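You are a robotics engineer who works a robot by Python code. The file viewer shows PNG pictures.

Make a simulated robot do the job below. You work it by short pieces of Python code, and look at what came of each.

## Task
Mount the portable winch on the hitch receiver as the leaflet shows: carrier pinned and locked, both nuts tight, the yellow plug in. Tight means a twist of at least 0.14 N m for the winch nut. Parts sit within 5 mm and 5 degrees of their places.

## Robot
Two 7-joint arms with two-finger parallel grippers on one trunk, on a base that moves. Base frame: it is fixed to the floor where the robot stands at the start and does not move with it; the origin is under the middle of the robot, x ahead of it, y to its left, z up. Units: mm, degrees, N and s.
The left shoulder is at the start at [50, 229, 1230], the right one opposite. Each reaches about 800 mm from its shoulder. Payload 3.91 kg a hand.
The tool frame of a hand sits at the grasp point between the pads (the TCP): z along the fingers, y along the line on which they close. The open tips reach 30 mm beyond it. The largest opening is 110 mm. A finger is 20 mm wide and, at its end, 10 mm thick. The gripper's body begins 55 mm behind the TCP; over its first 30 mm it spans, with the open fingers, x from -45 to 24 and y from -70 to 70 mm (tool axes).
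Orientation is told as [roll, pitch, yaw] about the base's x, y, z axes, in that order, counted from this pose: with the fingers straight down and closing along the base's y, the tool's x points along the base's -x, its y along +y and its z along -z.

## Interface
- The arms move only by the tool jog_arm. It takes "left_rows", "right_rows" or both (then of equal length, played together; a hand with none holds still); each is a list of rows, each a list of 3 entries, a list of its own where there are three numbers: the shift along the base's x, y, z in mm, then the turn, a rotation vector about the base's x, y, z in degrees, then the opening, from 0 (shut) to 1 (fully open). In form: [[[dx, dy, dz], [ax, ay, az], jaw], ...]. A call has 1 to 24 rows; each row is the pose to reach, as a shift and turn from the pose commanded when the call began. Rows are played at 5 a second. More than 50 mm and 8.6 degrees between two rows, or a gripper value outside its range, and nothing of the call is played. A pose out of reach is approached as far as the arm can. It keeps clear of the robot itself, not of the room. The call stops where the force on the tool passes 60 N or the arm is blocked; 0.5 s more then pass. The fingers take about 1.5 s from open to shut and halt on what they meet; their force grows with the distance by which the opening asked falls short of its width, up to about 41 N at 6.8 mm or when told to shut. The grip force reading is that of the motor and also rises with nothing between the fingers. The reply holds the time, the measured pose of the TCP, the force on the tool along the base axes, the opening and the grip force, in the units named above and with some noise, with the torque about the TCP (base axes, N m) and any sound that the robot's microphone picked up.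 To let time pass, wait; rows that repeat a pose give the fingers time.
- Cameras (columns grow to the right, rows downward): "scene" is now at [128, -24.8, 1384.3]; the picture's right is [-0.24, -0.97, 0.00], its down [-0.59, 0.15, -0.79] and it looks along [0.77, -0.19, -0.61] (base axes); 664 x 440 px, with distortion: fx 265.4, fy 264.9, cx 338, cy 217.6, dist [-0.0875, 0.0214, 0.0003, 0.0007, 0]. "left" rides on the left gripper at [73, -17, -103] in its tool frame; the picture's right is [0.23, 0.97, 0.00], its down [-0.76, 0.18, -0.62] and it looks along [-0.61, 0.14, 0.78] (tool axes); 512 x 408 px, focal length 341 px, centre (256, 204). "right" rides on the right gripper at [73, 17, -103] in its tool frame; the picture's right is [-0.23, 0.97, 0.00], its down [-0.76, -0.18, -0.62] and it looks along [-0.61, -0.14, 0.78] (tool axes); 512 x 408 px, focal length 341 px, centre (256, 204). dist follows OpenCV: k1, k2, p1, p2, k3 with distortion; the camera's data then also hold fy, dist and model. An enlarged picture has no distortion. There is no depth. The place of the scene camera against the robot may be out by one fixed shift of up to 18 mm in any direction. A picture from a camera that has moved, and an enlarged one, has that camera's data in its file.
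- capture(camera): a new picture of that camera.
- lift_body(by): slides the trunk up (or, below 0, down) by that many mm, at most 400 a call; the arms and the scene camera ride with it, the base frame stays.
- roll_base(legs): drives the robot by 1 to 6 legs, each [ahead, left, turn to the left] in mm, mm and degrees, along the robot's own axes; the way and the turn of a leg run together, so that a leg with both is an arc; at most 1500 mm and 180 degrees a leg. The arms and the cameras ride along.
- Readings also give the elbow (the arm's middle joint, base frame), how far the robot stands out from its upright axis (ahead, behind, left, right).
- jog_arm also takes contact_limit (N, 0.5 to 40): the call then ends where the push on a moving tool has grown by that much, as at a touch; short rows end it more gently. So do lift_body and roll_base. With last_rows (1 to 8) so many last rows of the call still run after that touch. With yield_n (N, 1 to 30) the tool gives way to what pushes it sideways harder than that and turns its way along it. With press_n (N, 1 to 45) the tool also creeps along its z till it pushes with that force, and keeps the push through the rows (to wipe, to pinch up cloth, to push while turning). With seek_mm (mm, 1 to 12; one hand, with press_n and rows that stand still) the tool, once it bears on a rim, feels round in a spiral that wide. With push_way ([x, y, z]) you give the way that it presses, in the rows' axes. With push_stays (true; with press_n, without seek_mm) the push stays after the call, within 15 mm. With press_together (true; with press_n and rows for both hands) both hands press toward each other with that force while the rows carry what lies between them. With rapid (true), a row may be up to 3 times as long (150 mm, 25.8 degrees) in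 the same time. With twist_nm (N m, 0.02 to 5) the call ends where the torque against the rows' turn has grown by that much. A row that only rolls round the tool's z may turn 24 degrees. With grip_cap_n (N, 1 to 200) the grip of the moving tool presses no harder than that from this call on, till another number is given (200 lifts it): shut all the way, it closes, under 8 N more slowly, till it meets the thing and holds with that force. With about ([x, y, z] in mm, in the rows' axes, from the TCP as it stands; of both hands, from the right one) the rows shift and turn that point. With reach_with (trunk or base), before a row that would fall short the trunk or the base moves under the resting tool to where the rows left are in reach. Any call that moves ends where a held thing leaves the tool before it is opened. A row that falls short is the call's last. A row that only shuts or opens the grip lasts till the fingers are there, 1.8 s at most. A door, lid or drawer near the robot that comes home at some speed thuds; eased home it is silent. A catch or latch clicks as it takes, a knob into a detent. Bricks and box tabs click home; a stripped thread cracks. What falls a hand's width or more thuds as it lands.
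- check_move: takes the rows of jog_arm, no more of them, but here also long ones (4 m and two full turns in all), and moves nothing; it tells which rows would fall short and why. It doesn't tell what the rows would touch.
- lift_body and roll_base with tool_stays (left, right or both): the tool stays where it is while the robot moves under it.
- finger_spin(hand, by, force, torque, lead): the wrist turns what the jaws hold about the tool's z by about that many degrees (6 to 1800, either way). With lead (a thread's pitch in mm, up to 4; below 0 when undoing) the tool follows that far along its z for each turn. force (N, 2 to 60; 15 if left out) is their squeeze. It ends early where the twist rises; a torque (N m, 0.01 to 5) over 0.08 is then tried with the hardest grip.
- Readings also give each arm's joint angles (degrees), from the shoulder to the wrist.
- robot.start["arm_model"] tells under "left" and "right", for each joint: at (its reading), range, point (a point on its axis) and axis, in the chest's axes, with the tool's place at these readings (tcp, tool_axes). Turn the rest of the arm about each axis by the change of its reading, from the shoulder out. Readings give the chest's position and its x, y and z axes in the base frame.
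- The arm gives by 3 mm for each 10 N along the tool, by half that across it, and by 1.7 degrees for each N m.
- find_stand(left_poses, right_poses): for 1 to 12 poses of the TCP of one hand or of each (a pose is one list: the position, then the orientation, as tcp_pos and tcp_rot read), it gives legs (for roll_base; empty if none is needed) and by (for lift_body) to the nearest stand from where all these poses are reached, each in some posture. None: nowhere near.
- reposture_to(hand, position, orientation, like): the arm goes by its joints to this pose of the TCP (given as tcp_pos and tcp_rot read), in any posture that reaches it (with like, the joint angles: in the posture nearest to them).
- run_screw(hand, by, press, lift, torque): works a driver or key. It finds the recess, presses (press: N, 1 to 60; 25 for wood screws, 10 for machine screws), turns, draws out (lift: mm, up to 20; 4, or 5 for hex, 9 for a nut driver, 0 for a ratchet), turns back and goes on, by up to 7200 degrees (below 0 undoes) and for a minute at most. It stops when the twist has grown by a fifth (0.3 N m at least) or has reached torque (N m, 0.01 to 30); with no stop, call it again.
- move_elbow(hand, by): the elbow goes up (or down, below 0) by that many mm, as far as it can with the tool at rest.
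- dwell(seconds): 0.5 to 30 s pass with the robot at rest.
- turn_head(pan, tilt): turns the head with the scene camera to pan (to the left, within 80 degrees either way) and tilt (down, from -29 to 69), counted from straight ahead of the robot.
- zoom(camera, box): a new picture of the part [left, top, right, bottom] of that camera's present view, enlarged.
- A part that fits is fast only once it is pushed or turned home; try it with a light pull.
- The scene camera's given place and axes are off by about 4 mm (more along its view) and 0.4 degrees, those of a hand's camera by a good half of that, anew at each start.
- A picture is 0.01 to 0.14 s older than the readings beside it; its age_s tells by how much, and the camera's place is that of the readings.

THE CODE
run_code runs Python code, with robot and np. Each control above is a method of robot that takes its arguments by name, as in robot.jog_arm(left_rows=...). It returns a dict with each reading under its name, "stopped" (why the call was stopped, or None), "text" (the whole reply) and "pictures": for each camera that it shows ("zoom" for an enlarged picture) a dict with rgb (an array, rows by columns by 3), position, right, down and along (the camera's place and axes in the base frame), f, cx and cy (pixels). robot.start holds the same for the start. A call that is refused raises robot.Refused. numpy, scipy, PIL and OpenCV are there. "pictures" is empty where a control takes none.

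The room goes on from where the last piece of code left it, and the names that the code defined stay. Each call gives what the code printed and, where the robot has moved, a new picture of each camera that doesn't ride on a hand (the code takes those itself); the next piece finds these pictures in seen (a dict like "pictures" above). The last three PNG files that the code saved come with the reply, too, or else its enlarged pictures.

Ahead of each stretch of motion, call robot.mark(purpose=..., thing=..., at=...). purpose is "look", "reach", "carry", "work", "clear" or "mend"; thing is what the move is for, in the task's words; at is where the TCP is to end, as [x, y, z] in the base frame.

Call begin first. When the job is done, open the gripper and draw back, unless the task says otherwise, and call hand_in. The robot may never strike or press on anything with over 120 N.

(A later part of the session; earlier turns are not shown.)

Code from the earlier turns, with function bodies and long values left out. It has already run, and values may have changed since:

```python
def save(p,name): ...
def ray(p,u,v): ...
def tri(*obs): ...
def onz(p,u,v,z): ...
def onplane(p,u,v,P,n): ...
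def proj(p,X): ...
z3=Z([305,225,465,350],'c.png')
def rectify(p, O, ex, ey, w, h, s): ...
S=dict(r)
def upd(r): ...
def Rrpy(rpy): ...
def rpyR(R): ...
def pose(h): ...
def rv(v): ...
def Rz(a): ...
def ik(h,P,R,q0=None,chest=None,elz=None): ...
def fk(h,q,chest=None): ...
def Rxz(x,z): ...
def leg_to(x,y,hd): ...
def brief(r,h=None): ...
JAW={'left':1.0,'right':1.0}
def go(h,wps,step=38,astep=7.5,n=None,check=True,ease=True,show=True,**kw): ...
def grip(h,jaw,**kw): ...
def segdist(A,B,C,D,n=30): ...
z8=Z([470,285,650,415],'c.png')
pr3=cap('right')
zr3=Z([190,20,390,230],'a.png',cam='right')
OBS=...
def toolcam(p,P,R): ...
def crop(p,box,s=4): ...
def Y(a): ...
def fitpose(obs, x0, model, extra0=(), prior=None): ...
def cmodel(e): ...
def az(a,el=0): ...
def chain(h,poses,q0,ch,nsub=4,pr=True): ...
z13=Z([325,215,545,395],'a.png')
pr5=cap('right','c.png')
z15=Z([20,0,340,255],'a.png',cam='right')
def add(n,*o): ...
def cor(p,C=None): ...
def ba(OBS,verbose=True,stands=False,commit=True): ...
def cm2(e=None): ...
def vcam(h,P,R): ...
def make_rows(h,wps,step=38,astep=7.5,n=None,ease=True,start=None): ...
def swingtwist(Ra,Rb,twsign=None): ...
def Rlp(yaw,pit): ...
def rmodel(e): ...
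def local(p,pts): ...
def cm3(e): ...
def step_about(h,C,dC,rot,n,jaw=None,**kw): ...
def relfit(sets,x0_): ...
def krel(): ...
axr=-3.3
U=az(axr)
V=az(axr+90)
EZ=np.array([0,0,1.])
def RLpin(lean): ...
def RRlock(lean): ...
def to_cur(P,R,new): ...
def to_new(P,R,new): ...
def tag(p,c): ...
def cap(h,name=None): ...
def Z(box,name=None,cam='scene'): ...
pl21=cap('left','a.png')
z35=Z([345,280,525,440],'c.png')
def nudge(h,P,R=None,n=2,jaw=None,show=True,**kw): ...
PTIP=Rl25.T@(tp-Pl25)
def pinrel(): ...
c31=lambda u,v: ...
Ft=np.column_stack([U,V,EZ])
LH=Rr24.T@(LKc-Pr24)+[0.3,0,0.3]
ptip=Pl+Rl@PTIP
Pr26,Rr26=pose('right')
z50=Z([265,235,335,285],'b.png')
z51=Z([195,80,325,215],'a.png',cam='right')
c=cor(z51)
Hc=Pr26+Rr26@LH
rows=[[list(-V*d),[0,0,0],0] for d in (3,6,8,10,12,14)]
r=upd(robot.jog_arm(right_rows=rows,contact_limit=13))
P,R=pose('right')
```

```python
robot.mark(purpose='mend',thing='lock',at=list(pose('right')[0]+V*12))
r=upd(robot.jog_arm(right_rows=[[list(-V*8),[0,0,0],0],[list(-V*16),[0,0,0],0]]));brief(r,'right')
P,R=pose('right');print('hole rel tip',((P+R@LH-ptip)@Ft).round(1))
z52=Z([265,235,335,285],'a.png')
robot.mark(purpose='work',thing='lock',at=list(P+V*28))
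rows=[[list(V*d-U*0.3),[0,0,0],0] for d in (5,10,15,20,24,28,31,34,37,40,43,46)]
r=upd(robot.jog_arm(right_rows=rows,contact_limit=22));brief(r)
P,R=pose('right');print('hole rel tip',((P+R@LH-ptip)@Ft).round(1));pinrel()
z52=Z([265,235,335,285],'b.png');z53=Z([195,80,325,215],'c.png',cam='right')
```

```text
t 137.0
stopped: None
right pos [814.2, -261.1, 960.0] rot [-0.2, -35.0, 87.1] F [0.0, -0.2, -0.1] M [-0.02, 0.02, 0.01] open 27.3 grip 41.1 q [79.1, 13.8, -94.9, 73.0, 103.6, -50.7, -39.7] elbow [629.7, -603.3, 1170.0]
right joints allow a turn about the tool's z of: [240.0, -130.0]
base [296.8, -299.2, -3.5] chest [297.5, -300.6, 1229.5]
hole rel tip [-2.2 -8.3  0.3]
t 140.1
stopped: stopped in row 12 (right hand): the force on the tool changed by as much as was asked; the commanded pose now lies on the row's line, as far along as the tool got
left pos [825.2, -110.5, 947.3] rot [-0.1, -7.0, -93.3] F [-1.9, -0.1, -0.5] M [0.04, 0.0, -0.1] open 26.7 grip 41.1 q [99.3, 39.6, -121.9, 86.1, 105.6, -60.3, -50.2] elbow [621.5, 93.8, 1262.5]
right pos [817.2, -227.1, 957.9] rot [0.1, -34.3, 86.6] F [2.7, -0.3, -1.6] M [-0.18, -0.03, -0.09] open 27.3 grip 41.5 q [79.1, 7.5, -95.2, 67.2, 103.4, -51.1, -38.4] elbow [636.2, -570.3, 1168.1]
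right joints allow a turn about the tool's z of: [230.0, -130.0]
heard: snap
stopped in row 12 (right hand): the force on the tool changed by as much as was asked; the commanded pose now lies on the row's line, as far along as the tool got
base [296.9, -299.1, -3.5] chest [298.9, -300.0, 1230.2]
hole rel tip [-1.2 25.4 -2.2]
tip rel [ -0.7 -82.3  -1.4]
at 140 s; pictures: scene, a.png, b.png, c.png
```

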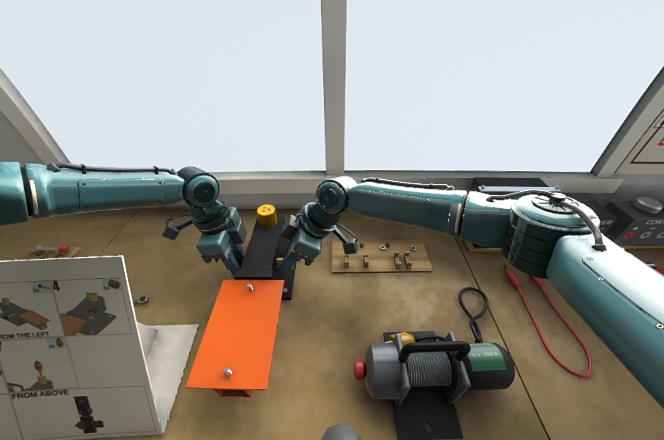

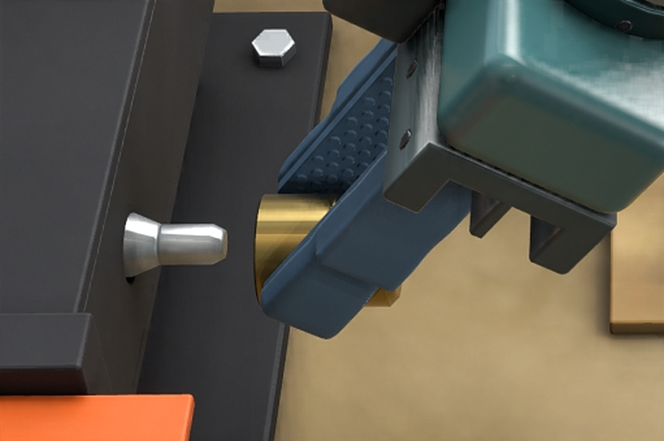

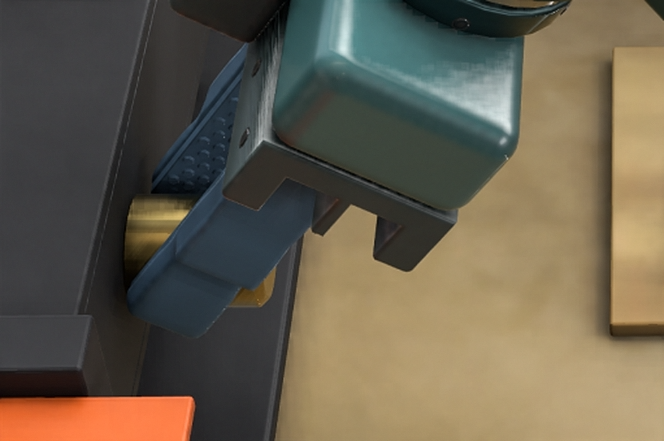

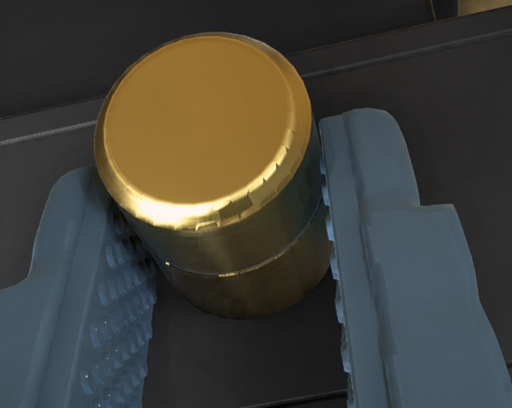

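```python
tot=0
for d in (1.0,0.7,0.7,0.7,0.7):
    v=list(-V*d);r=upd(robot.jog_arm(right_rows=[[v,[0,0,0],0]]*3));tot+=d
    P,R=pose('right');Pl,Rl=pose('left')
    fr=np.array(r['right_contact_force'])@V;fl=np.array(r['left_contact_force'])@V
    print(round(tot,1),'F',round(fr,1),round(fl,1),'engaged',round((P+R@LH-(Pl+Rl@PTIP))@V,1),[l for l in r['text'].split('\n') if 'heard' in l or 'mean' in l])
    if fr>2.3 or 'pop' in r['text']: break
```

```text
1.0 F 0.5 -1.0 engaged 17.3 ['left_mean force: [-1.81, -0.27, 0.2]', 'right_mean force: [3.86, 0.18, -3.42]']
1.7 F 1.7 -0.9 engaged 17.3 ['left_mean force: [-1.34, -1.26, 0.6]', 'right_mean force: [5.11, 1.58, -2.89]']
2.4 F 3.8 -2.3 engaged 16.4 ['left_mean force: [-1.81, -2.63, 0.86]', 'right_mean force: [4.77, 2.67, -4.08]']
at 142 s; pictures: scene
```

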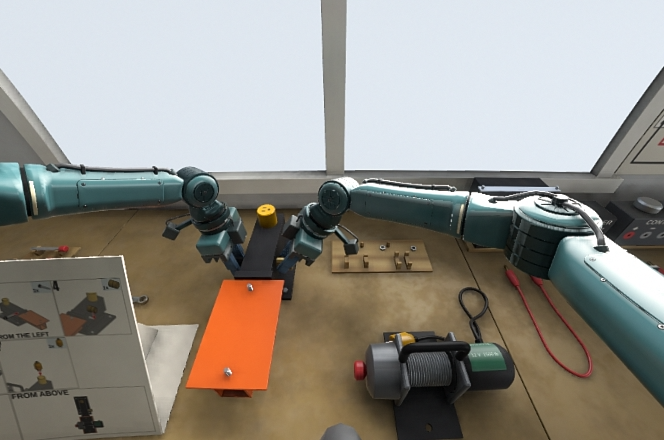

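```python
robot.mark(purpose='clear',thing='lock',at=list(pose('right')[0]))
r=upd(robot.jog_arm(right_rows=[[list(V*1.0),[0,0,0],0.45]]));JAW['right']=0.45;brief(r,'right')
robot.mark(purpose='work',thing='pin',at=list(pose('left')[0]-V*8))
r=upd(robot.jog_arm(left_rows=[[list(-V*d),[0,0,0],0] for d in (2,4,6,7.5,9,10.5,12,13.5)],contact_limit=5));brief(r,'left');pinrel()
z52=Z([265,235,335,285],'b.png');z53=Z([175,70,345,235],'c.png',cam='right')
```

```text
t 142.9
stopped: None
right pos [817.4, -228.8, 959.0] rot [-0.1, -35.2, 86.6] F [0.2, -0.3, -0.3] M [-0.02, -0.04, -0.01] open 49.2 grip 0.1 q [78.8, 8.3, -94.8, 68.1, 103.3, -50.5, -38.5] elbow [633.6, -575.6, 1170.2]
right joints allow a turn about the tool's z of: [230.0, -130.0]
base [296.8, -299.2, -3.5] chest [298.7, -300.2, 1230.2]
t 144.2
stopped: stopped in row 4 (left hand): the force on the tool changed by as much as was asked; the commanded pose now lies on the row's line, as far along as the tool got
left pos [825.1, -112.4, 948.2] rot [-0.1, -7.1, -93.2] F [0.3, 0.2, -1.0] M [0.05, 0.02, -0.15] open 26.7 grip 40.7 q [99.0, 39.5, -121.6, 86.1, 105.5, -60.3, -50.0] elbow [622.5, 91.2, 1260.0]
left joints allow a turn about the tool's z of: [120.0, -230.0]
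stopped in row 4 (left hand): the force on the tool changed by as much as was asked; the commanded pose now lies on the row's line, as far along as the tool got
base [296.8, -299.2, -3.5] chest [298.7, -300.0, 1230.2]
tip rel [ -0.5 -84.2  -0.3]
at 144 s; pictures: scene, b.png, c.png
```

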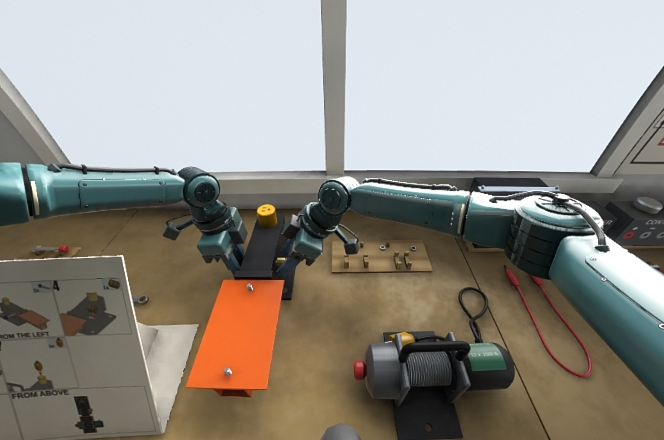

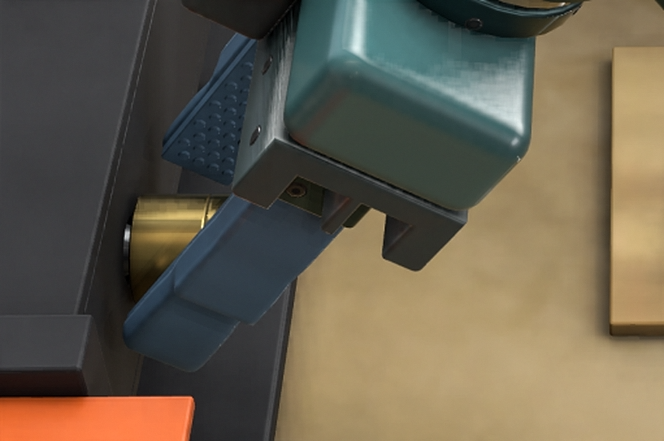

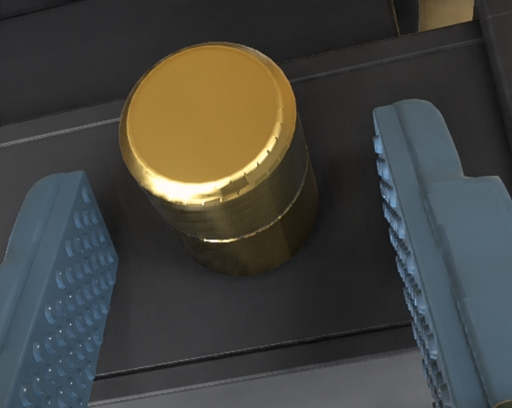

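```python
r=upd(robot.jog_arm(left_rows=[[list(-V*d-U*0.8*min(1,d/4)),[0,0,0],0] for d in (2,4,6,8,10,12,14)],contact_limit=14));brief(r,'left');pinrel()
z52=Z([265,235,335,285],'b.png');z53=Z([175,70,345,235],'c.png',cam='right');z54=Z([190,100,340,240],'a.png',cam='left')
```

```text
t 146.3
stopped: stopped in row 7 (left hand): the force on the tool changed by as much as was asked; the commanded pose now lies on the row's line, as far along as the tool got
left pos [824.2, -118.1, 946.8] rot [-0.2, -6.8, -93.1] F [-0.5, 3.4, -1.6] M [0.14, 0.01, -0.05] open 26.7 grip 41.2 q [98.8, 38.8, -121.1, 86.1, 105.0, -60.6, -48.7] elbow [620.7, 89.5, 1259.0]
left joints allow a turn about the tool's z of: [120.0, -230.0]
stopped in row 7 (left hand): the force on the tool changed by as much as was asked; the commanded pose now lies on the row's line, as far along as the tool got
base [296.8, -299.3, -3.5] chest [298.8, -299.7, 1230.2]
tip rel [ -1.  -89.8  -2.2]
at 146 s; pictures: scene, b.png, c.png, a.png
```

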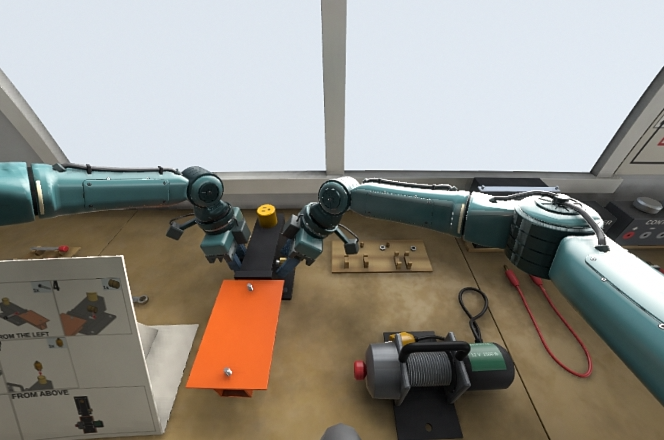

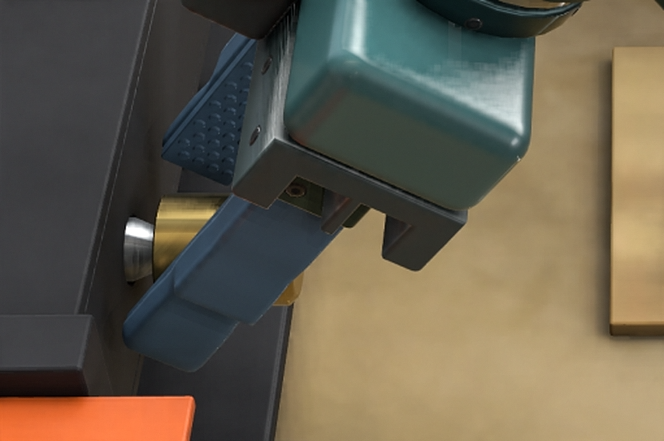

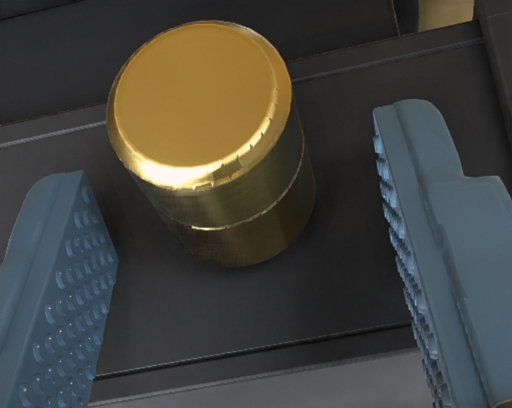

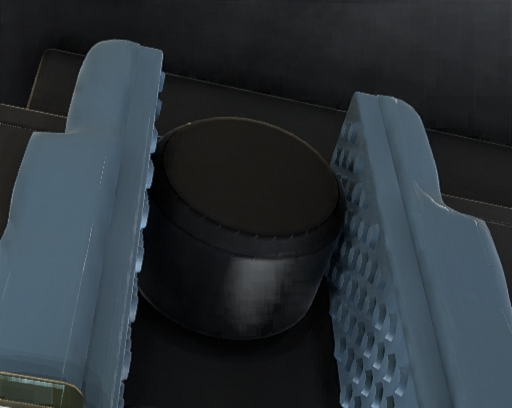

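```python
def go2(wl,wr,step=36,astep=7.5,check=True,**kw):
    n=max(len(make_rows('left',wl,step,astep)),len(make_rows('right',wr,step,astep)))
    rl=make_rows('left',wl,step,astep,n=n);rr_=make_rows('right',wr,step,astep,n=n)
    if check:
        c=robot.check_move(left_rows=rl,right_rows=rr_)['text']
        if 'every row is in reach' not in c: print('NOT MOVED:',c);return None
    r=upd(robot.jog_arm(left_rows=rl,right_rows=rr_,**kw));JAW['left']=rl[-1][2];JAW['right']=rr_[-1][2];print(n,'rows');brief(r);return r
plug0=tri((cor(z15),250,150),(cor(pr5),342,99),(cor(pl21),27,108));print(plug0)
robot.mark(purpose='clear',thing='pin',at=[665,-150,1115])
r=upd(robot.jog_arm(left_rows=[[list(V*1.0),[0,0,0],0.45]]));JAW['left']=0.45;brief(r,'left')
Pl,Rl=pose('left');Pr,Rr_=pose('right')
RWl=Y(axr-90);RPg=Y(axr+90)
robot.mark(purpose='reach',thing='yellow plug',at=[657,-447,900])
r=go2([(Pl-Rl[:,2]*55,Rl,0.45),([800,-125,1085],RWl,0.5),([665,-150,1115],RWl,0.5)],
      [(Pr-Rr_[:,2]*50,Rr_,0.45),([735,-370,1030],RRlock(15),0.5),([672,-450,1000],RPg,0.5)])
pl30=cap('left','a.png');Pl30,Rl30=pose('left');pr30=cap('right','b.png');Pr30,Rr30=pose('right')
```

```text
(array([ 644.5, -441. ,  876.4]), [2.3, 2.3, 1.3])
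t 147.2
stopped: None
left pos [823.0, -117.6, 947.9] rot [-0.1, -7.0, -93.1] F [-0.5, 0.7, 0.1] M [-0.02, -0.01, -0.02] open 50.0 grip 0.0 q [98.8, 39.1, -121.1, 86.5, 104.9, -60.5, -48.7] elbow [622.5, 94.8, 1260.1]
left joints allow a turn about the tool's z of: [120.0, -230.0]
base [296.8, -299.2, -3.5] chest [298.7, -300.1, 1230.2]
11 rows
t 149.8
stopped: None
left pos [665.4, -151.8, 1114.0] rot [0.2, -0.3, -93.3] F [-0.5, 0.8, 0.4] M [0.01, -0.01, -0.01] open 54.8 grip 0.1 q [126.3, 46.8, -116.2, 124.2, 111.1, -78.1, -20.2] elbow [562.3, 126.3, 1358.4]
right pos [673.4, -452.3, 999.5] rot [-0.1, -0.1, 86.8] F [-0.1, 0.5, 0.0] M [0.02, -0.01, -0.01] open 53.9 grip 0.0 q [99.5, 38.4, -109.0, 117.7, 90.4, -74.9, -12.4] elbow [575.3, -727.0, 1269.7]
left joints allow a turn about the tool's z of: [150.0, -200.0]
right joints allow a turn about the tool's z of: [180.0, -160.0]
base [296.8, -299.2, -3.5] chest [297.5, -300.2, 1231.9]
at 150 s; pictures: scene, a.png, b.png
```

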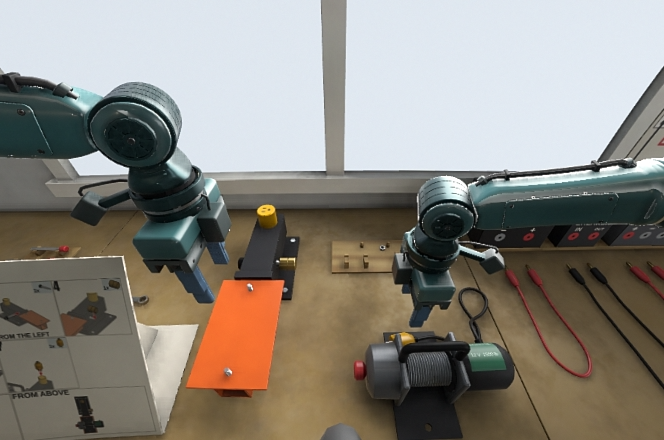

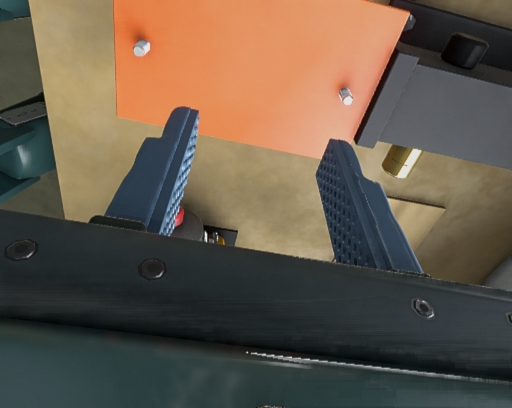

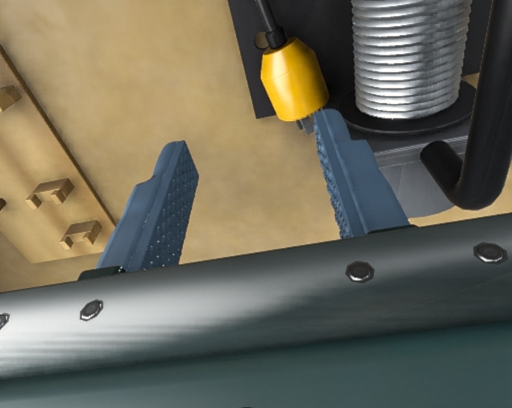

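```python
z60=Z([230,0,512,225],'a.png',cam='right');z61=Z([100,0,512,200],'b.png',cam='left');z62=Z([350,315,480,440],'c.png')
```

```text
at 150 s; pictures: a.png, b.png, c.png
```

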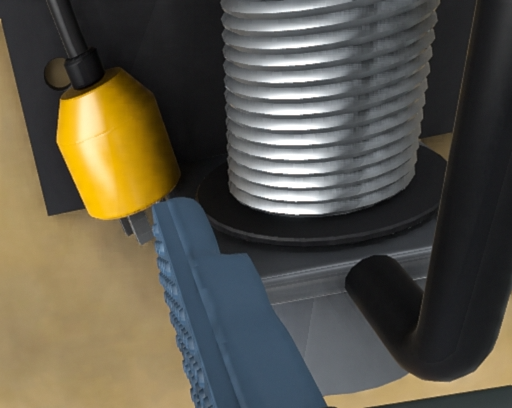

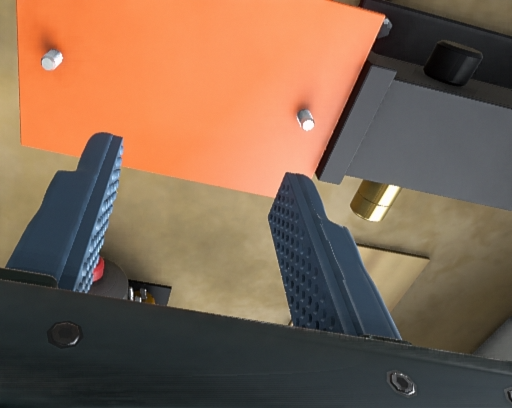

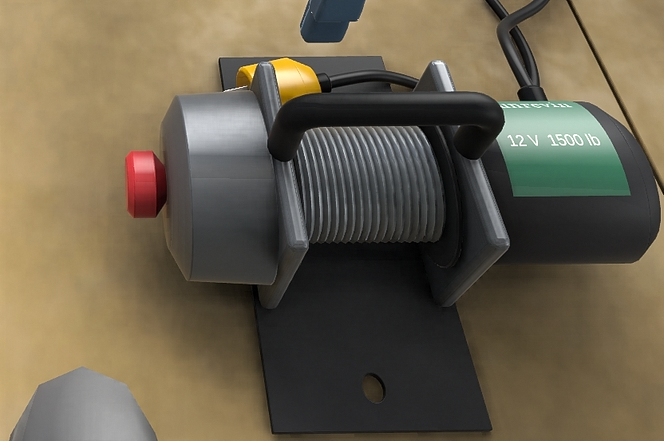

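```python
add('m_studF',(z61,307,123));add('m_studR',(z61,48,64));add('m_pFL',(z61,385,16));add('m_pRR',(z61,21,145))
add('whole2',(z60,60,72));add('wBL',(z60,48,214),(z62,219,58));add('wBR',(z62,382,57));add('whole1',(z62,373,387));add('wFL',(z62,272,432));add('wFR',(z62,491,430))
OBS['whole2']=[o for o in OBS['whole2'] if o[0] is not pr3]+[(zr3,323,293.5)]
add('spR_front',(z62,508,243),(z35,419,283),(z8,498,213),(z3,402,213));add('spL_front',(z62,301,246),(z35,257,281))
add('spR_rear',(z62,438,63),(z35,364,137),(z8,372,73))
PT=ba(OBS,['whole1','whole2','wFL','wFR','wBL','wBR','m_studF','m_studR','m_pFL','m_pRR','spL_rear','spL_front','spR_front','spR_rear'],stands=4)
nk=tri((cor(z60),79,56),(cor(z62),327,81),(cor(z35),276,152));print('neck end',nk)
nk0=tri((cor(z60),88,81),(cor(z62),316,81),(cor(z35),269,152));print('neck start',nk0)
zp_=nk[0][2]
print('face',onz(cor(z60),135,190,zp_),'cable',onz(cor(z60),57,0,zp_),onz(cor(z15),251,135,zp_),onz(cor(z15),249,200,zp_))
```

```text
cost 113.7 {'scene': [-1.77, -2.57, 9.21, -0.34, 0.25, 0.42], 'left': [-2.56, -1.99, 3.73, -0.23, -0.35, 0.22], 'right': [2.89, -1.23, 0.1, 0.15, -0.12, -0.45], 'shift': [-3.7, -0.65, 4.38], 'st0': [-0.26, -0.43, 0.2], 'st1': [-0.53, 0.6, 0.11], 'st2': [-0.95, -1.77, 0.15], 'st3': [-0.42, -1.4, -0.04], 'st4': [-0.72, -1.97, -0.01]}
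whole1 [ 510.9 -456.8  863.5] [0.4 0.4 0.7 0.2 1.4 1.8 0.5 1.  0.3 0.3]
whole2 [ 662.5 -468.1  857.5] [0.8 1.1 2.2]
wFL [ 498.9 -404.4  861.1] [0.8 0.8 1.4 0.6 2.5 1.1 1.1 0.4 0.4 0.6]
wFR [ 492.4 -507.4  862.5] [0.8 0.9 0.  0.9 2.6 0.8 1.4 0.4 0.1 0.6]
wBL [ 680.  -416.5  856.6] [0.8 1.5 2.6 0.3 1.6 1.5 0.5]
wBR [ 672.3 -519.8  858. ] [0.5 1.5 1.3 2.1 0.7]
m_studF [ 731.8 -161.7  973.9] [0.2 0.2 0.8 0.3 0.5]
m_studR [ 582.9 -153.2  973.5] [0.4 0.4 0.3]
m_pFL [ 757.9 -103.1  957.7] [0.7 0.7 0.2 0.4 0.9]
m_pRR [ 558.5 -212.3  956.8] [0.5 0.3 0.2]
spL_rear [ 629.8 -419.5  954.4] [1.9 3.5 0.4]
spL_front [ 547.3 -415.1  955.6] [0.6 0.5 0.4 1. ]
spR_front [ 541.6 -506.7  955.3] [0.5 1.3 1.  0.4]
spR_rear [ 623.5 -509.3  954.6] [0.1 0.3 0.5]
neck end (array([ 653.3, -475.7,  873.3]), [0.3, 0.4, 0.7])
neck start (array([ 652.1, -468.4,  877.4]), [0.5, 0.9, 1.3])
face [ 644.4 -424.5  873.3] cable [ 656.3 -493.2  873.3] [ 642.6 -429.8  873.3] [ 651.9 -478.5  873.3]
at 150 s; pictures: none, as the robot has not moved
```

```python
Rg=Y(100);Gn=np.array([654.3,-478.5,900.])
r=go('right',[(Gn+[2,0,45],Rg,0.26),(Gn+[0,0,6],Rg,0.24)],step=25)
pr31=cap('right','a.png');Pr31,Rr31=pose('right')
z63=Z([385,300,455,365],'b.png')
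```

```text
7 rows
t 151.5
stopped: None
right pos [654.6, -476.2, 906.2] rot [0.7, 0.0, 99.9] F [1.7, 0.2, -0.1] M [0.06, 0.19, -0.01] open 26.3 grip 0.0 q [90.2, 40.6, -116.9, 116.9, 78.0, -66.5, -24.7] elbow [568.8, -735.1, 1222.5]
right joints allow a turn about the tool's z of: [200.0, -150.0]
base [296.8, -299.2, -3.5] chest [298.1, -300.3, 1229.2]
at 152 s; pictures: scene, a.png, b.png
```

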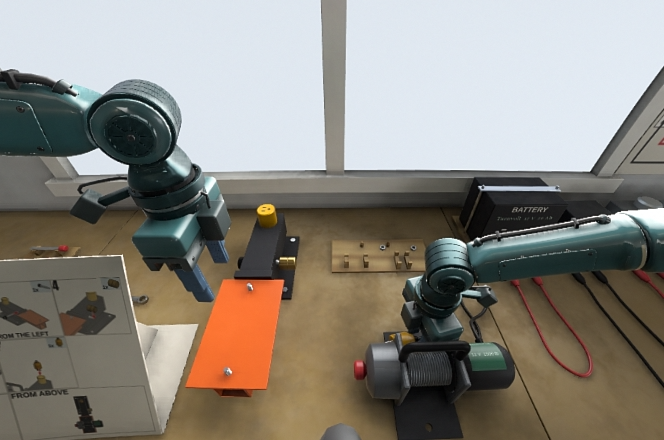

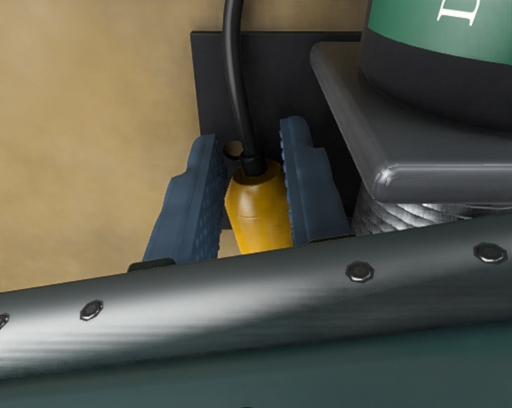

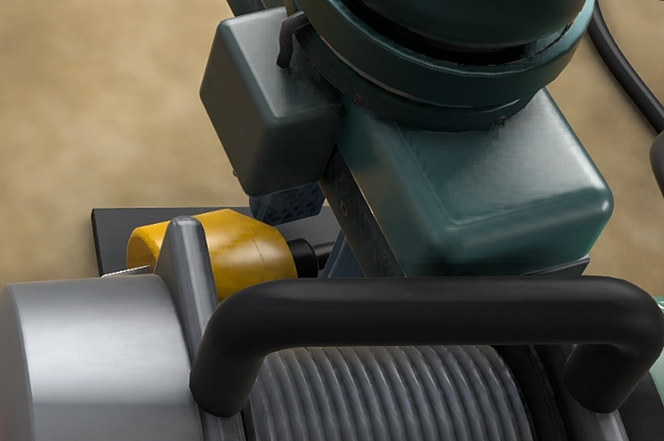

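```python
for uv in [(253,158),(257,177)]:
    X=onz(cor(pr31),*uv,875);print(X,(Rr31.T@(X-Pr31)).round(1))
C=Pr31+Rr31@[0,0,24]
r=step_about('right',C,[0.3,-1.5,-6],5.0*az(100),3)
pr32=cap('right','a.png');Pr32,Rr32=pose('right')
```

```text
[ 653.2 -471.2  875. ] [-5.2  0.1 31.2]
[ 651.9 -460.7  875. ] [-15.7  -0.4  31.2]
t 152.4
stopped: None
right pos [657.4, -476.8, 901.0] rot [5.0, 0.1, 99.7] F [-0.3, 0.1, 0.6] M [0.0, 0.01, 0.03] open 26.3 grip 0.1 q [89.3, 39.0, -116.4, 113.1, 83.0, -68.1, -28.5] elbow [573.2, -726.5, 1218.2]
right joints allow a turn about the tool's z of: [200.0, -140.0]
base [296.8, -299.2, -3.5] chest [297.8, -300.2, 1229.2]
at 152 s; pictures: scene, a.png
```

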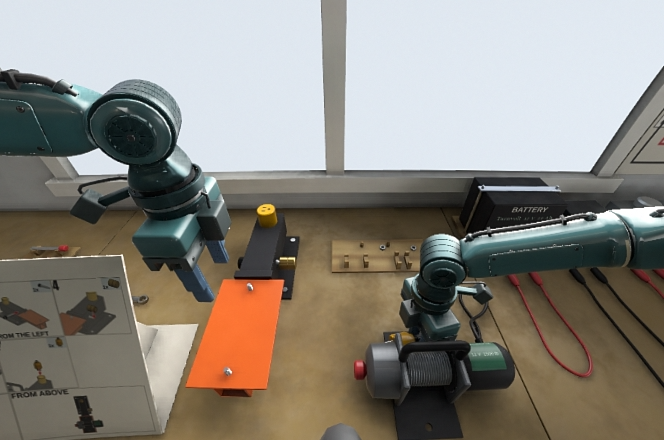

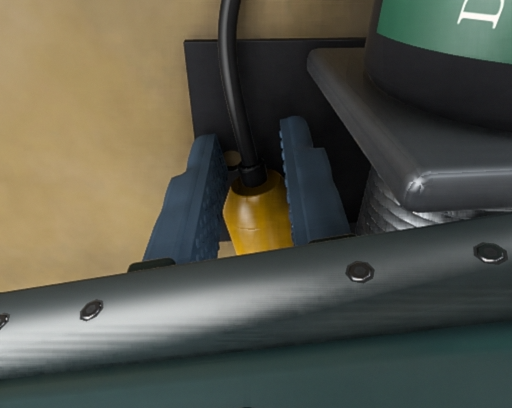

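```python
for a,b in (((253,159),(318,258)),((257,178),(288,258))):
    X,e=tri((cor(pr31),*a),(cor(z63),*b));print(X,e,(Rr32.T@(X-Pr32)).round(1))
X,e=tri((cor(pr32),253,169),(cor(z63),318,258),(cor(z60),79,56));print(X,e,(Rr32.T@(X-Pr32)).round(1))
tc=toolcam(pr32,Pr32,Rr32)
print(onplane(tc,253,169,[0,0,0],[0,1,0]),onplane(tc,253,169,[0,0,24],[0,0,1]),onplane(tc,213,133,[0,0,30],[0,0,1]),onplane(tc,281,119,[0,0,30],[0,0,1]))
```

```text
[ 651.4 -475.   880.6] [1.9, 1.9] [-2.8  3.8 20.8]
[ 650.7 -465.7  882.3] [1.2, 1.2] [-12.1   3.1  19. ]
[ 651.7 -475.7  880.1] [1.7, 1.8, 2.1] [-2.1  3.6 21.3]
[-16.9   0.   42.2] [-5.7  2.8 24. ] [ 12.  -10.7  30. ] [12.  18.8 30. ]
at 152 s; pictures: none, as the robot has not moved
```

```python
r=upd(robot.jog_arm(right_rows=[[[0,0.8,-0.7],[0,0,0],0.15],[[0,0.8,-0.7],[0,0,0],0]],grip_cap_n=22));JAW['right']=0;brief(r,'right')
pr33=cap('right','a.png');Pr33,Rr33=pose('right')
robot.mark(purpose='carry',thing='yellow plug',at=[760,-450,950])
if r['right_opening']>8:
    r=go('right',[(Pr33+[6,-1,10],Rr33,0),(Pr33+[35,0,28],Rr33,0),([765,-452,950],Y(95),0)],step=22)
pr34=cap('right','b.png');Pr34,Rr34=pose('right')
z64=Z([360,240,540,400],'c.png')
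```

```text
t 153.5
stopped: None
right pos [656.3, -475.9, 900.6] rot [5.2, 0.0, 100.0] F [0.7, 0.0, 3.8] M [0.01, 0.01, 0.04] open 10.8 grip 19.2 q [89.2, 38.6, -116.4, 112.8, 83.1, -68.2, -28.5] elbow [574.7, -725.4, 1219.4]
right joints allow a turn about the tool's z of: [200.0, -140.0]
base [296.8, -299.2, -3.5] chest [297.7, -300.2, 1229.2]
8 rows
t 155.4
stopped: None
right pos [765.4, -453.7, 948.5] rot [0.0, 0.2, 94.9] F [-0.3, 1.4, -1.0] M [0.0, 0.01, 0.01] open 10.7 grip 20.8 q [92.5, 29.8, -110.5, 93.4, 90.9, -70.7, -35.4] elbow [603.2, -689.0, 1235.6]
right joints allow a turn about the tool's z of: [210.0, -130.0]
base [296.8, -299.2, -3.5] chest [298.9, -299.5, 1233.3]
at 155 s; pictures: scene, a.png, b.png, c.png
```

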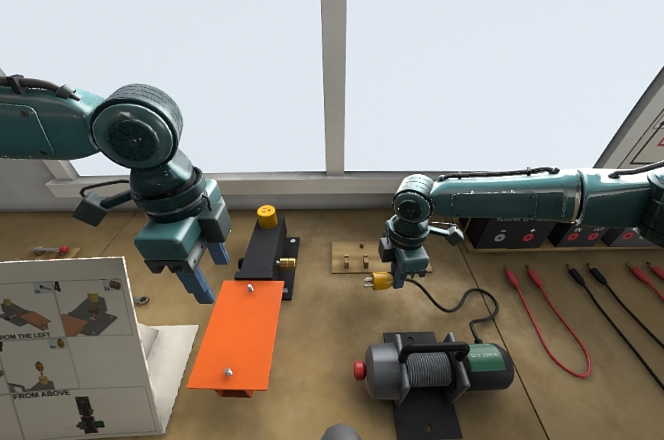

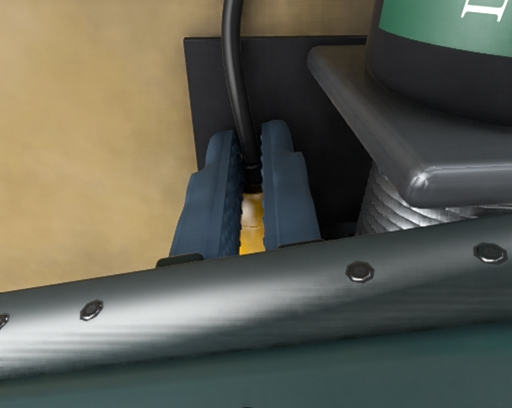

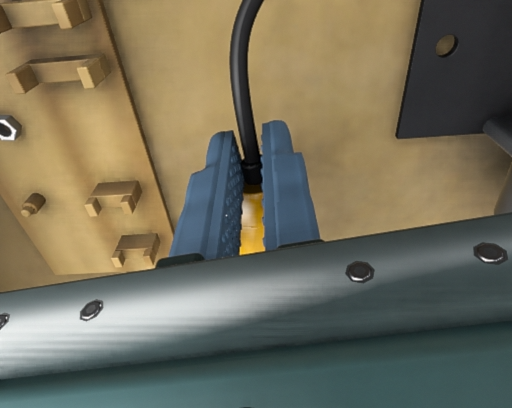

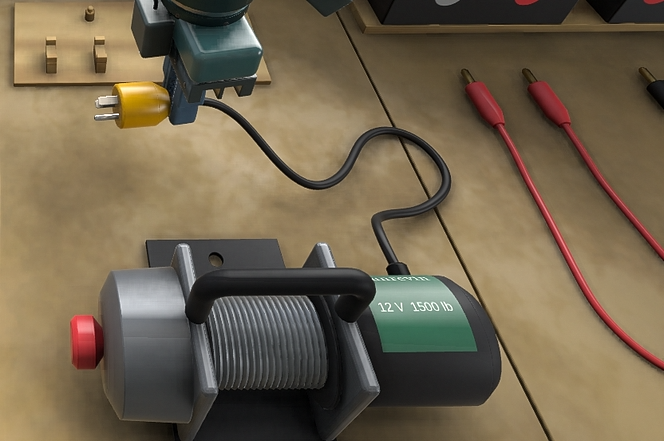

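```python
aw=-3.85;Uw=az(aw);Vw=az(aw+90);Cw=np.array([585.9,-462.0,860.])
for p,uv in ((z62,(385,110)),(z35,(325,173)),(z64,(280,282)),(z3,(305,123)),(z8,(395,101)),(z13,(378,184))):
    X=onplane(cor(p),*uv,Cw,Uw);print((X-Cw)@np.column_stack([Uw,Vw,EZ]))
RW0=Y(aw-90)
Gw=Cw-Vw*7+[2,0,0];Gw[2]=993
robot.mark(purpose='reach',thing='winch',at=list(Gw))
chain('left',[(Gw+EZ*80,RW0),(Gw,RW0),(Gw+EZ*60,RW0),([620,-330,1135],RW0),([658,-165,1135],RW0),([658,-165,1097],RW0)],S['left_joint angles'],None)
r=go('left',[([610,-340,1100],RW0,0.45),(Gw+EZ*70,RW0,0.42),(Gw+EZ*45,RW0,0.4)],step=36)
pl35=cap('left','a.png');Pl35,Rl35=pose('left')
```

```text
[3.88664321e-03 4.41021370e+00 1.34700000e+02]
[-1.88521260e-03  3.00665868e+00  1.36200000e+02]
[1.73155674e-02 4.21066505e+00 1.35100000e+02]
[-4.12293790e-02  2.10197529e+00  1.38600000e+02]
[ 1.34289242e-02 -1.99548651e-01  1.35700000e+02]
[2.49726358e-02 2.60756138e+00 1.35700000e+02]
   l [ 587. -469. 1073.] [ 117.  -15. -105.   91.  117.  -69.    7.] err 0 el [ 623. -187. 1361.] marg 8.0
   l [ 587. -469.  993.] [ 109.  -18. -114.   91.  111.  -61.    9.] err 0 el [ 631. -205. 1321.] marg 5.0
   l [ 587. -469. 1053.] [ 115.  -15. -107.   92.  115.  -67.    8.] err 0 el [ 626. -191. 1351.] marg 8.0
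   l [ 620. -330. 1135.] [ 124.   13. -104.  112.  119.  -74.    0.] err 0 el [ 623.  -39. 1399.] marg 32.0
   l [ 658. -165. 1135.] [ 126.   45. -112.  124.  114.  -81.  -18.] err 0 el [ 567.  119. 1366.] marg 20.0
   l [ 658. -165. 1097.] [ 122.   45. -114.  126.  108.  -77.  -16.] err 0 el [ 578.  118. 1350.] marg 18.0
13 rows
t 158.5
stopped: None
left pos [586.0, -470.4, 1038.8] rot [-0.1, 0.4, -93.7] F [-0.1, -0.6, 0.2] M [-0.03, 0.0, -0.03] open 44.5 grip 0.0 q [114.3, -16.5, -109.0, 91.1, 115.3, -65.9, 7.9] elbow [624.7, -196.1, 1344.8]
left joints allow a turn about the tool's z of: [180.0, -80.0]
base [296.8, -299.2, -3.5] chest [297.8, -299.7, 1230.6]
at 158 s; pictures: scene, a.png
```

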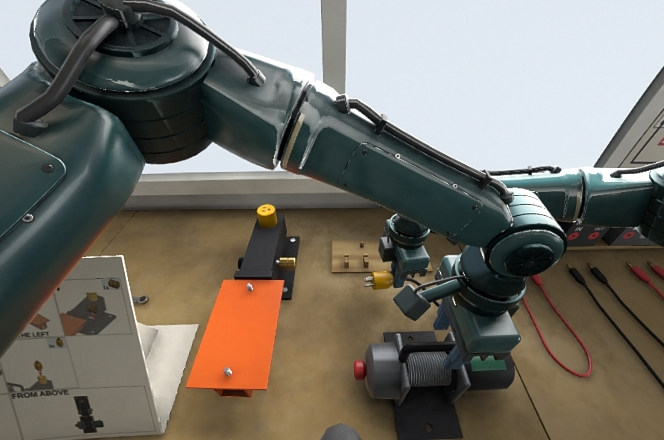

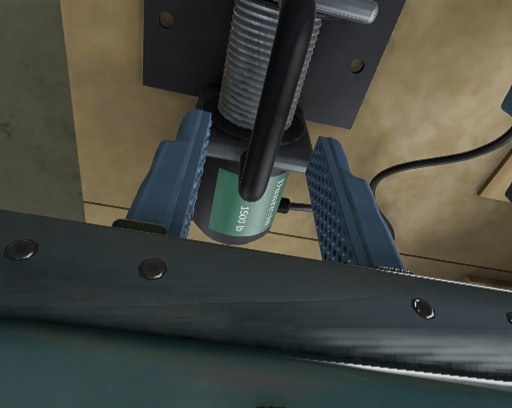

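```python
r=upd(robot.jog_arm(left_rows=[[list(Uw*1.0-EZ*12),[0,0,0],0.38],[list(Uw*2.0-EZ*30),[0,0,0],0.32],[list(Uw*2.0-EZ*42),[0,0,0],0.28]]));JAW['left']=0.28;brief(r,'left')
r=upd(robot.jog_arm(left_rows=[[[0,0,0],[0,0,0],0]],grip_cap_n=200));JAW['left']=0;brief(r,'left')
pl36=cap('left','a.png');Pl36,Rl36=pose('left')
robot.mark(purpose='carry',thing='winch',at=[657,-164,1097])
r=upd(robot.jog_arm(left_rows=[[[0,0,z],[0,0,0],0] for z in (5,11,17,20,20,20)]));brief(r,'left')
pl37=cap('left','b.png');Pl37,Rl37=pose('left')
```

```text
t 159.5
stopped: None
left pos [589.4, -469.7, 996.3] rot [-0.2, 0.4, -93.7] F [-0.7, -0.4, 0.5] M [0.01, -0.01, -0.02] open 31.0 grip 0.0 q [109.7, -18.2, -113.2, 90.1, 111.4, -62.4, 8.8] elbow [629.4, -206.7, 1318.4]
left joints allow a turn about the tool's z of: [180.0, -80.0]
base [296.8, -299.2, -3.5] chest [297.7, -299.6, 1230.6]
t 160.3
stopped: None
left pos [589.7, -469.7, 996.3] rot [-0.1, 0.4, -93.7] F [0.1, 0.5, -1.1] M [-0.02, -0.01, 0.03] open 13.6 grip 41.3 q [109.7, -18.2, -113.2, 90.1, 111.4, -62.4, 8.9] elbow [628.9, -206.4, 1320.2]
left joints allow a turn about the tool's z of: [180.0, -80.0]
base [296.8, -299.2, -3.5] chest [297.8, -299.6, 1230.6]
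t 161.8
stopped: None
left pos [588.3, -469.2, 1006.3] rot [-0.2, 0.5, -93.8] F [0.2, 1.1, -30.6] M [0.02, -0.07, 0.02] open 13.5 grip 41.2 q [110.5, -17.4, -111.9, 90.8, 111.8, -63.6, 8.8] elbow [628.6, -201.9, 1325.6]
left joints allow a turn about the tool's z of: [180.0, -90.0]
base [296.8, -299.1, -3.5] chest [299.9, -300.0, 1230.3]
at 162 s; pictures: scene, a.png, b.png
```

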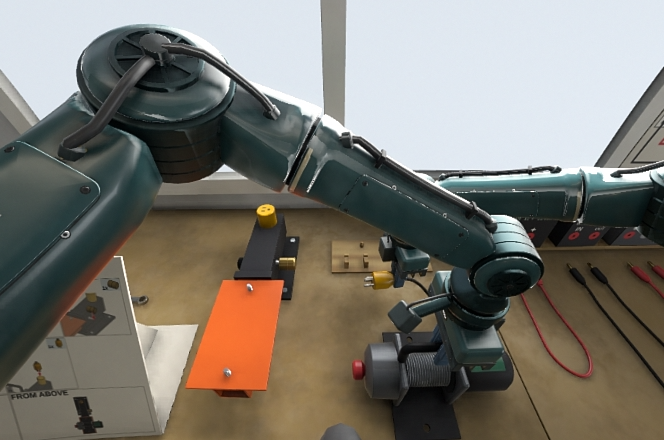

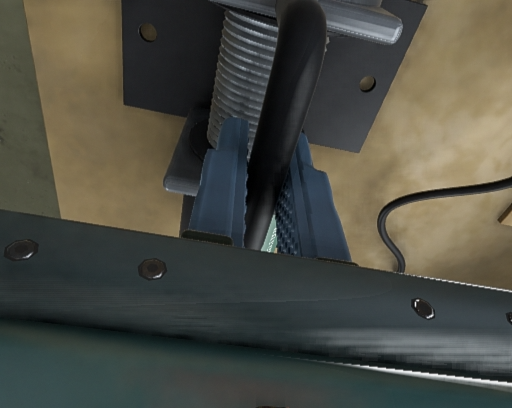

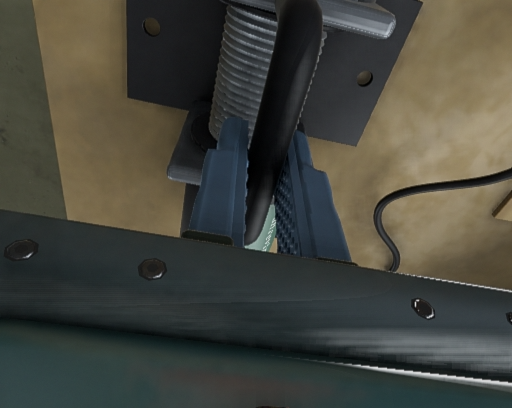

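```python
r=upd(robot.dwell(seconds=0.5));brief(r,'left')
pl38=cap('left','a.png');Pl38,Rl38=pose('left')
robot.mark(purpose='mend',thing='winch',at=list(Pl38-EZ*4))
r=upd(robot.jog_arm(left_rows=[[[0,0,z],[0,0,0],0] for z in (-4,-8,-10,-10)]));brief(r,'left')
pl39=cap('left','b.png');Pl39,Rl39=pose('left')
```

```text
t 162.3
stopped: None
left pos [588.3, -469.5, 1006.5] rot [-0.2, 0.4, -93.8] F [0.6, 1.7, -28.9] M [0.05, 0.02, 0.03] open 13.5 grip 41.2 q [110.5, -17.4, -111.9, 90.8, 111.8, -63.5, 8.8] elbow [628.1, -199.2, 1324.4]
base [296.8, -299.2, -3.5] chest [299.9, -299.9, 1230.2]
t 163.2
stopped: None
left pos [588.5, -467.5, 1006.6] rot [-0.2, -0.1, -93.8] F [-0.8, 7.2, -5.3] M [-0.14, 0.1, -0.01] open 13.5 grip 41.3 q [110.2, -17.0, -111.9, 91.1, 111.3, -63.1, 8.9] elbow [632.2, -200.0, 1323.6]
left joints allow a turn about the tool's z of: [180.0, -80.0]
base [296.8, -299.1, -3.5] chest [298.5, -298.3, 1230.4]
at 163 s; pictures: scene, a.png, b.png
```

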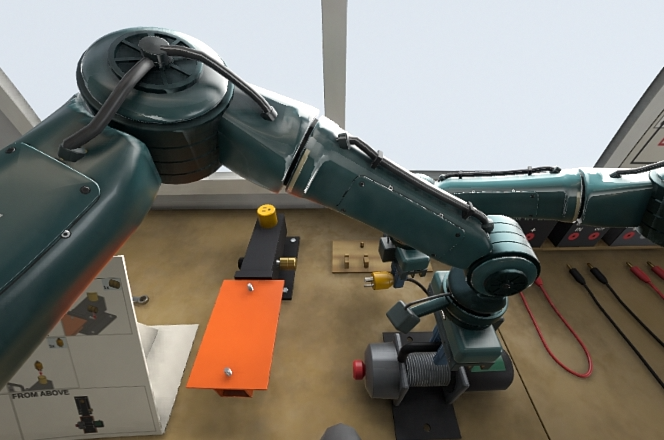

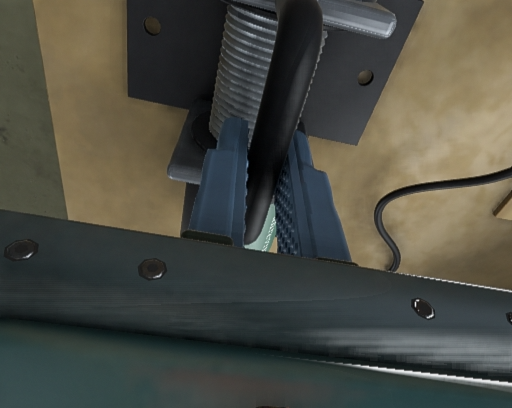

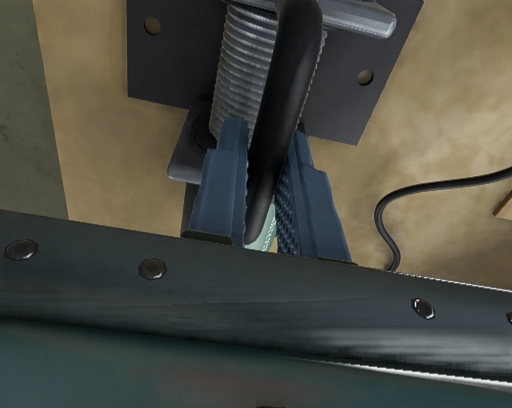

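```python
bar=Cw-Vw*8+Uw*2;bar[2]=998.5
def hook(pit,yaw=aw-90,b=bar,d=8):
    R=Rlp(yaw,pit);return b-R[:,2]*d,R
for NEW in ((115,-470,28.),(110,-440,20.)):
    print(NEW);x,y,hd=S['robot x, y, heading'];ql=S['left_joint angles'];qr=S['right_joint angles']
    for t in (0.33,0.66,1):
        ch=[x+(NEW[0]-x)*t,y+(NEW[1]-y)*t,1230,hd+(NEW[2]-hd)*t]
        ql=chain('left',[pose('left')],ql,ch,pr=t==1)[-1];qr=chain('right',[pose('right')],qr,ch,pr=t==1)[-1]
    place=np.array([657.4,-165,1099.])
    chain('left',[hook(0),hook(-45),hook(-88),hook(-88,b=bar+EZ*60),hook(-88,b=np.array([615,-360,1135.])),hook(-88,b=place+EZ*35),hook(-88,b=place)],ql,ch)
```

```text
(115, -470, 28.0)
   l [ 588. -468. 1007.] [ 85. -23. -90.  54.  85. -85. -45.] err 15.4 el [ 361. -238. 1205.] marg 0.0
   r [ 764. -452.  949.] [  90.   36. -108.   62.   98.  -73.  -41.] err 0 el [ 576. -672. 1222.] marg 39.0
   l [ 587. -470. 1006.] [ 85. -23. -90.  54.  85. -85. -44.] err 15.9 el [ 361. -238. 1204.] marg 0.0
   l [ 582. -470. 1004.] [  85.  -12. -102.   90.   39.  -69.   -5.] err 0 el [ 354. -181. 1198.] marg 11.0
   l [ 579. -470.  999.] [  75.  -14. -121.   90.  -19.  -81.   26.] err 0 el [ 345. -193. 1142.] marg 9.0
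   l [ 579. -470. 1059.] [  81.  -12. -114.   98.  -13.  -82.   21.] err 0 el [ 351. -180. 1177.] marg 11.0
   l [ 607. -359. 1135.] [  93.    7. -109.  108.   -8.  -70.   19.] err 0 el [ 315.  -81. 1238.] marg 30.0
   l [ 649. -164. 1134.] [  93.   31. -111.   99.  -22.  -39.   29.] err 0 el [ 227.   12. 1239.] marg 36.0
   l [ 649. -164. 1099.] [  89.   30. -111.   96.  -28.  -39.   32.] err 0 el [ 231.    9. 1216.] marg 36.0
(110, -440, 20.0)
   l [ 588. -468. 1007.] [ 85. -23. -91.  48.  86. -88. -42.] err 0.6 el [ 386. -244. 1208.] marg 0.0
   r [ 764. -452.  949.] [  88.   25. -107.   51.  100.  -75.  -50.] err 0 el [ 545. -645. 1213.] marg 40.0
   l [ 587. -470. 1006.] [ 85. -23. -90.  49.  85. -88. -42.] err 1.3 el [ 386. -244. 1206.] marg 0.0
   l [ 582. -470. 1004.] [  85.  -10. -103.   91.   39.  -73.   -0.] err 0 el [ 386. -173. 1201.] marg 13.0
   l [ 579. -470.  999.] [  78.  -14. -123.   91.  -13.  -87.   29.] err 0 el [ 380. -197. 1156.] marg 9.0
   l [ 579. -470. 1059.] [  84.  -12. -117.   98.   -8.  -89.   24.] err 0 el [ 386. -184. 1192.] marg 11.0
   l [ 607. -359. 1135.] [  97.    8. -113.  111.   -4.  -78.   24.] err 0 el [ 359.  -77. 1262.] marg 31.0
   l [ 649. -164. 1134.] [ 101.   36. -121.  107.  -20.  -49.   33.] err 0 el [ 265.   37. 1270.] marg 26.0
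   l [ 649. -164. 1099.] [  97.   34. -122.  105.  -25.  -51.   36.] err 0 el [ 272.   34. 1250.] marg 25.0
at 163 s; pictures: none, as the robot has not moved
```

```python
for NEW in ((130,-505,20.),(135,-520,17.)):
    print(NEW);x,y,hd=S['robot x, y, heading'];ql=S['left_joint angles'];qr=S['right_joint angles']
    for t in (0.33,0.66,1):
        ch=[x+(NEW[0]-x)*t,y+(NEW[1]-y)*t,1230,hd+(NEW[2]-hd)*t]
        ql=chain('left',[pose('left')],ql,ch)[-1];qr=chain('right',[pose('right')],qr,ch,pr=t==1)[-1]
    chain('left',[hook(0),hook(-45),hook(-88),hook(-88,b=bar+EZ*60),hook(-88,b=np.array([615,-360,1135.])),hook(-88,b=place+EZ*35),hook(-88,b=place)],ql,ch)
```

```text
(130, -505, 20.0)
   l [ 588. -468. 1007.] [ 109.  -11. -113.   90.  110.  -65.   -5.] err 0 el [ 567. -193. 1319.] marg 12.0
   l [ 588. -468. 1007.] [ 106.   -9. -113.   83.  110.  -68.  -21.] err 0 el [ 489. -205. 1305.] marg 14.0
   l [ 588. -468. 1007.] [ 101.  -11. -112.   68.  111.  -72.  -40.] err 0 el [ 404. -246. 1282.] marg 12.0
   r [ 764. -452.  949.] [  87.   16. -107.   48.  100.  -76.  -45.] err 0 el [ 563. -664. 1210.] marg 39.0
   l [ 587. -470. 1006.] [ 101.  -12. -112.   68.  110.  -72.  -40.] err 0 el [ 404. -248. 1282.] marg 11.0
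   l [ 582. -470. 1004.] [ 106.   -5. -120.  104.   46.  -59.   19.] err 0 el [ 395. -214. 1302.] marg 18.0
   l [ 579. -470.  999.] [  92.  -14. -137.  103.   -5.  -93.   47.] err 0 el [ 409. -253. 1226.] marg 9.0
   l [ 579. -470. 1059.] [ 100.  -11. -130.  110.   -0.  -92.   43.] err 0 el [ 405. -238. 1271.] marg 12.0
   l [ 607. -359. 1135.] [ 116.   10. -133.  120.   -3.  -77.   45.] err 0 el [ 352. -140. 1351.] marg 14.0
   l [ 649. -164. 1134.] [ 119.   34. -147.  108.  -31.  -50.   60.] err 0 el [ 268.  -38. 1342.] marg 0.0
   l [ 649. -164. 1099.] [ 113.   33. -147.  106.  -34.  -53.   61.] err 0 el [ 281.  -38. 1319.] marg 0.0
(135, -520, 17.0)
   l [ 588. -468. 1007.] [ 109.  -10. -113.   92.  110.  -64.   -4.] err 0 el [ 572. -194. 1322.] marg 13.0
   l [ 588. -468. 1007.] [ 107.   -5. -114.   88.  110.  -66.  -19.] err 0 el [ 499. -204. 1311.] marg 18.0
   l [ 588. -468. 1007.] [ 103.   -5. -114.   75.  110.  -70.  -37.] err 0 el [ 417. -240. 1292.] marg 18.0
   r [ 764. -452.  949.] [  86.    8. -105.   39.  100.  -77.  -47.] err 0 el [ 551. -655. 1202.] marg 31.0
   l [ 587. -470. 1006.] [ 103.   -5. -114.   75.  110.  -70.  -37.] err 0 el [ 417. -242. 1292.] marg 18.0
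   l [ 582. -470. 1004.] [ 106.    0. -121.  109.   44.  -61.   21.] err 0 el [ 408. -213. 1305.] marg 23.0
   l [ 579. -470.  999.] [  92.   -9. -138.  107.   -7.  -96.   47.] err 0 el [ 425. -254. 1225.] marg 9.0
   l [ 579. -470. 1059.] [ 100.   -5. -131.  115.   -2.  -95.   43.] err 0 el [ 420. -239. 1271.] marg 16.0
   l [ 607. -359. 1135.] [ 116.   15. -136.  124.   -5.  -79.   45.] err 0 el [ 361. -139. 1352.] marg 11.0
   l [ 649. -164. 1134.] [ 119.   43. -147.  111.  -33.  -48.   57.] err 0 el [ 261.  -31. 1331.] marg 0.0
   l [ 649. -164. 1099.] [ 113.   42. -147.  108.  -37.  -51.   58.] err 0 el [ 274.  -32. 1310.] marg 0.0
at 163 s; pictures: none, as the robot has not moved
```

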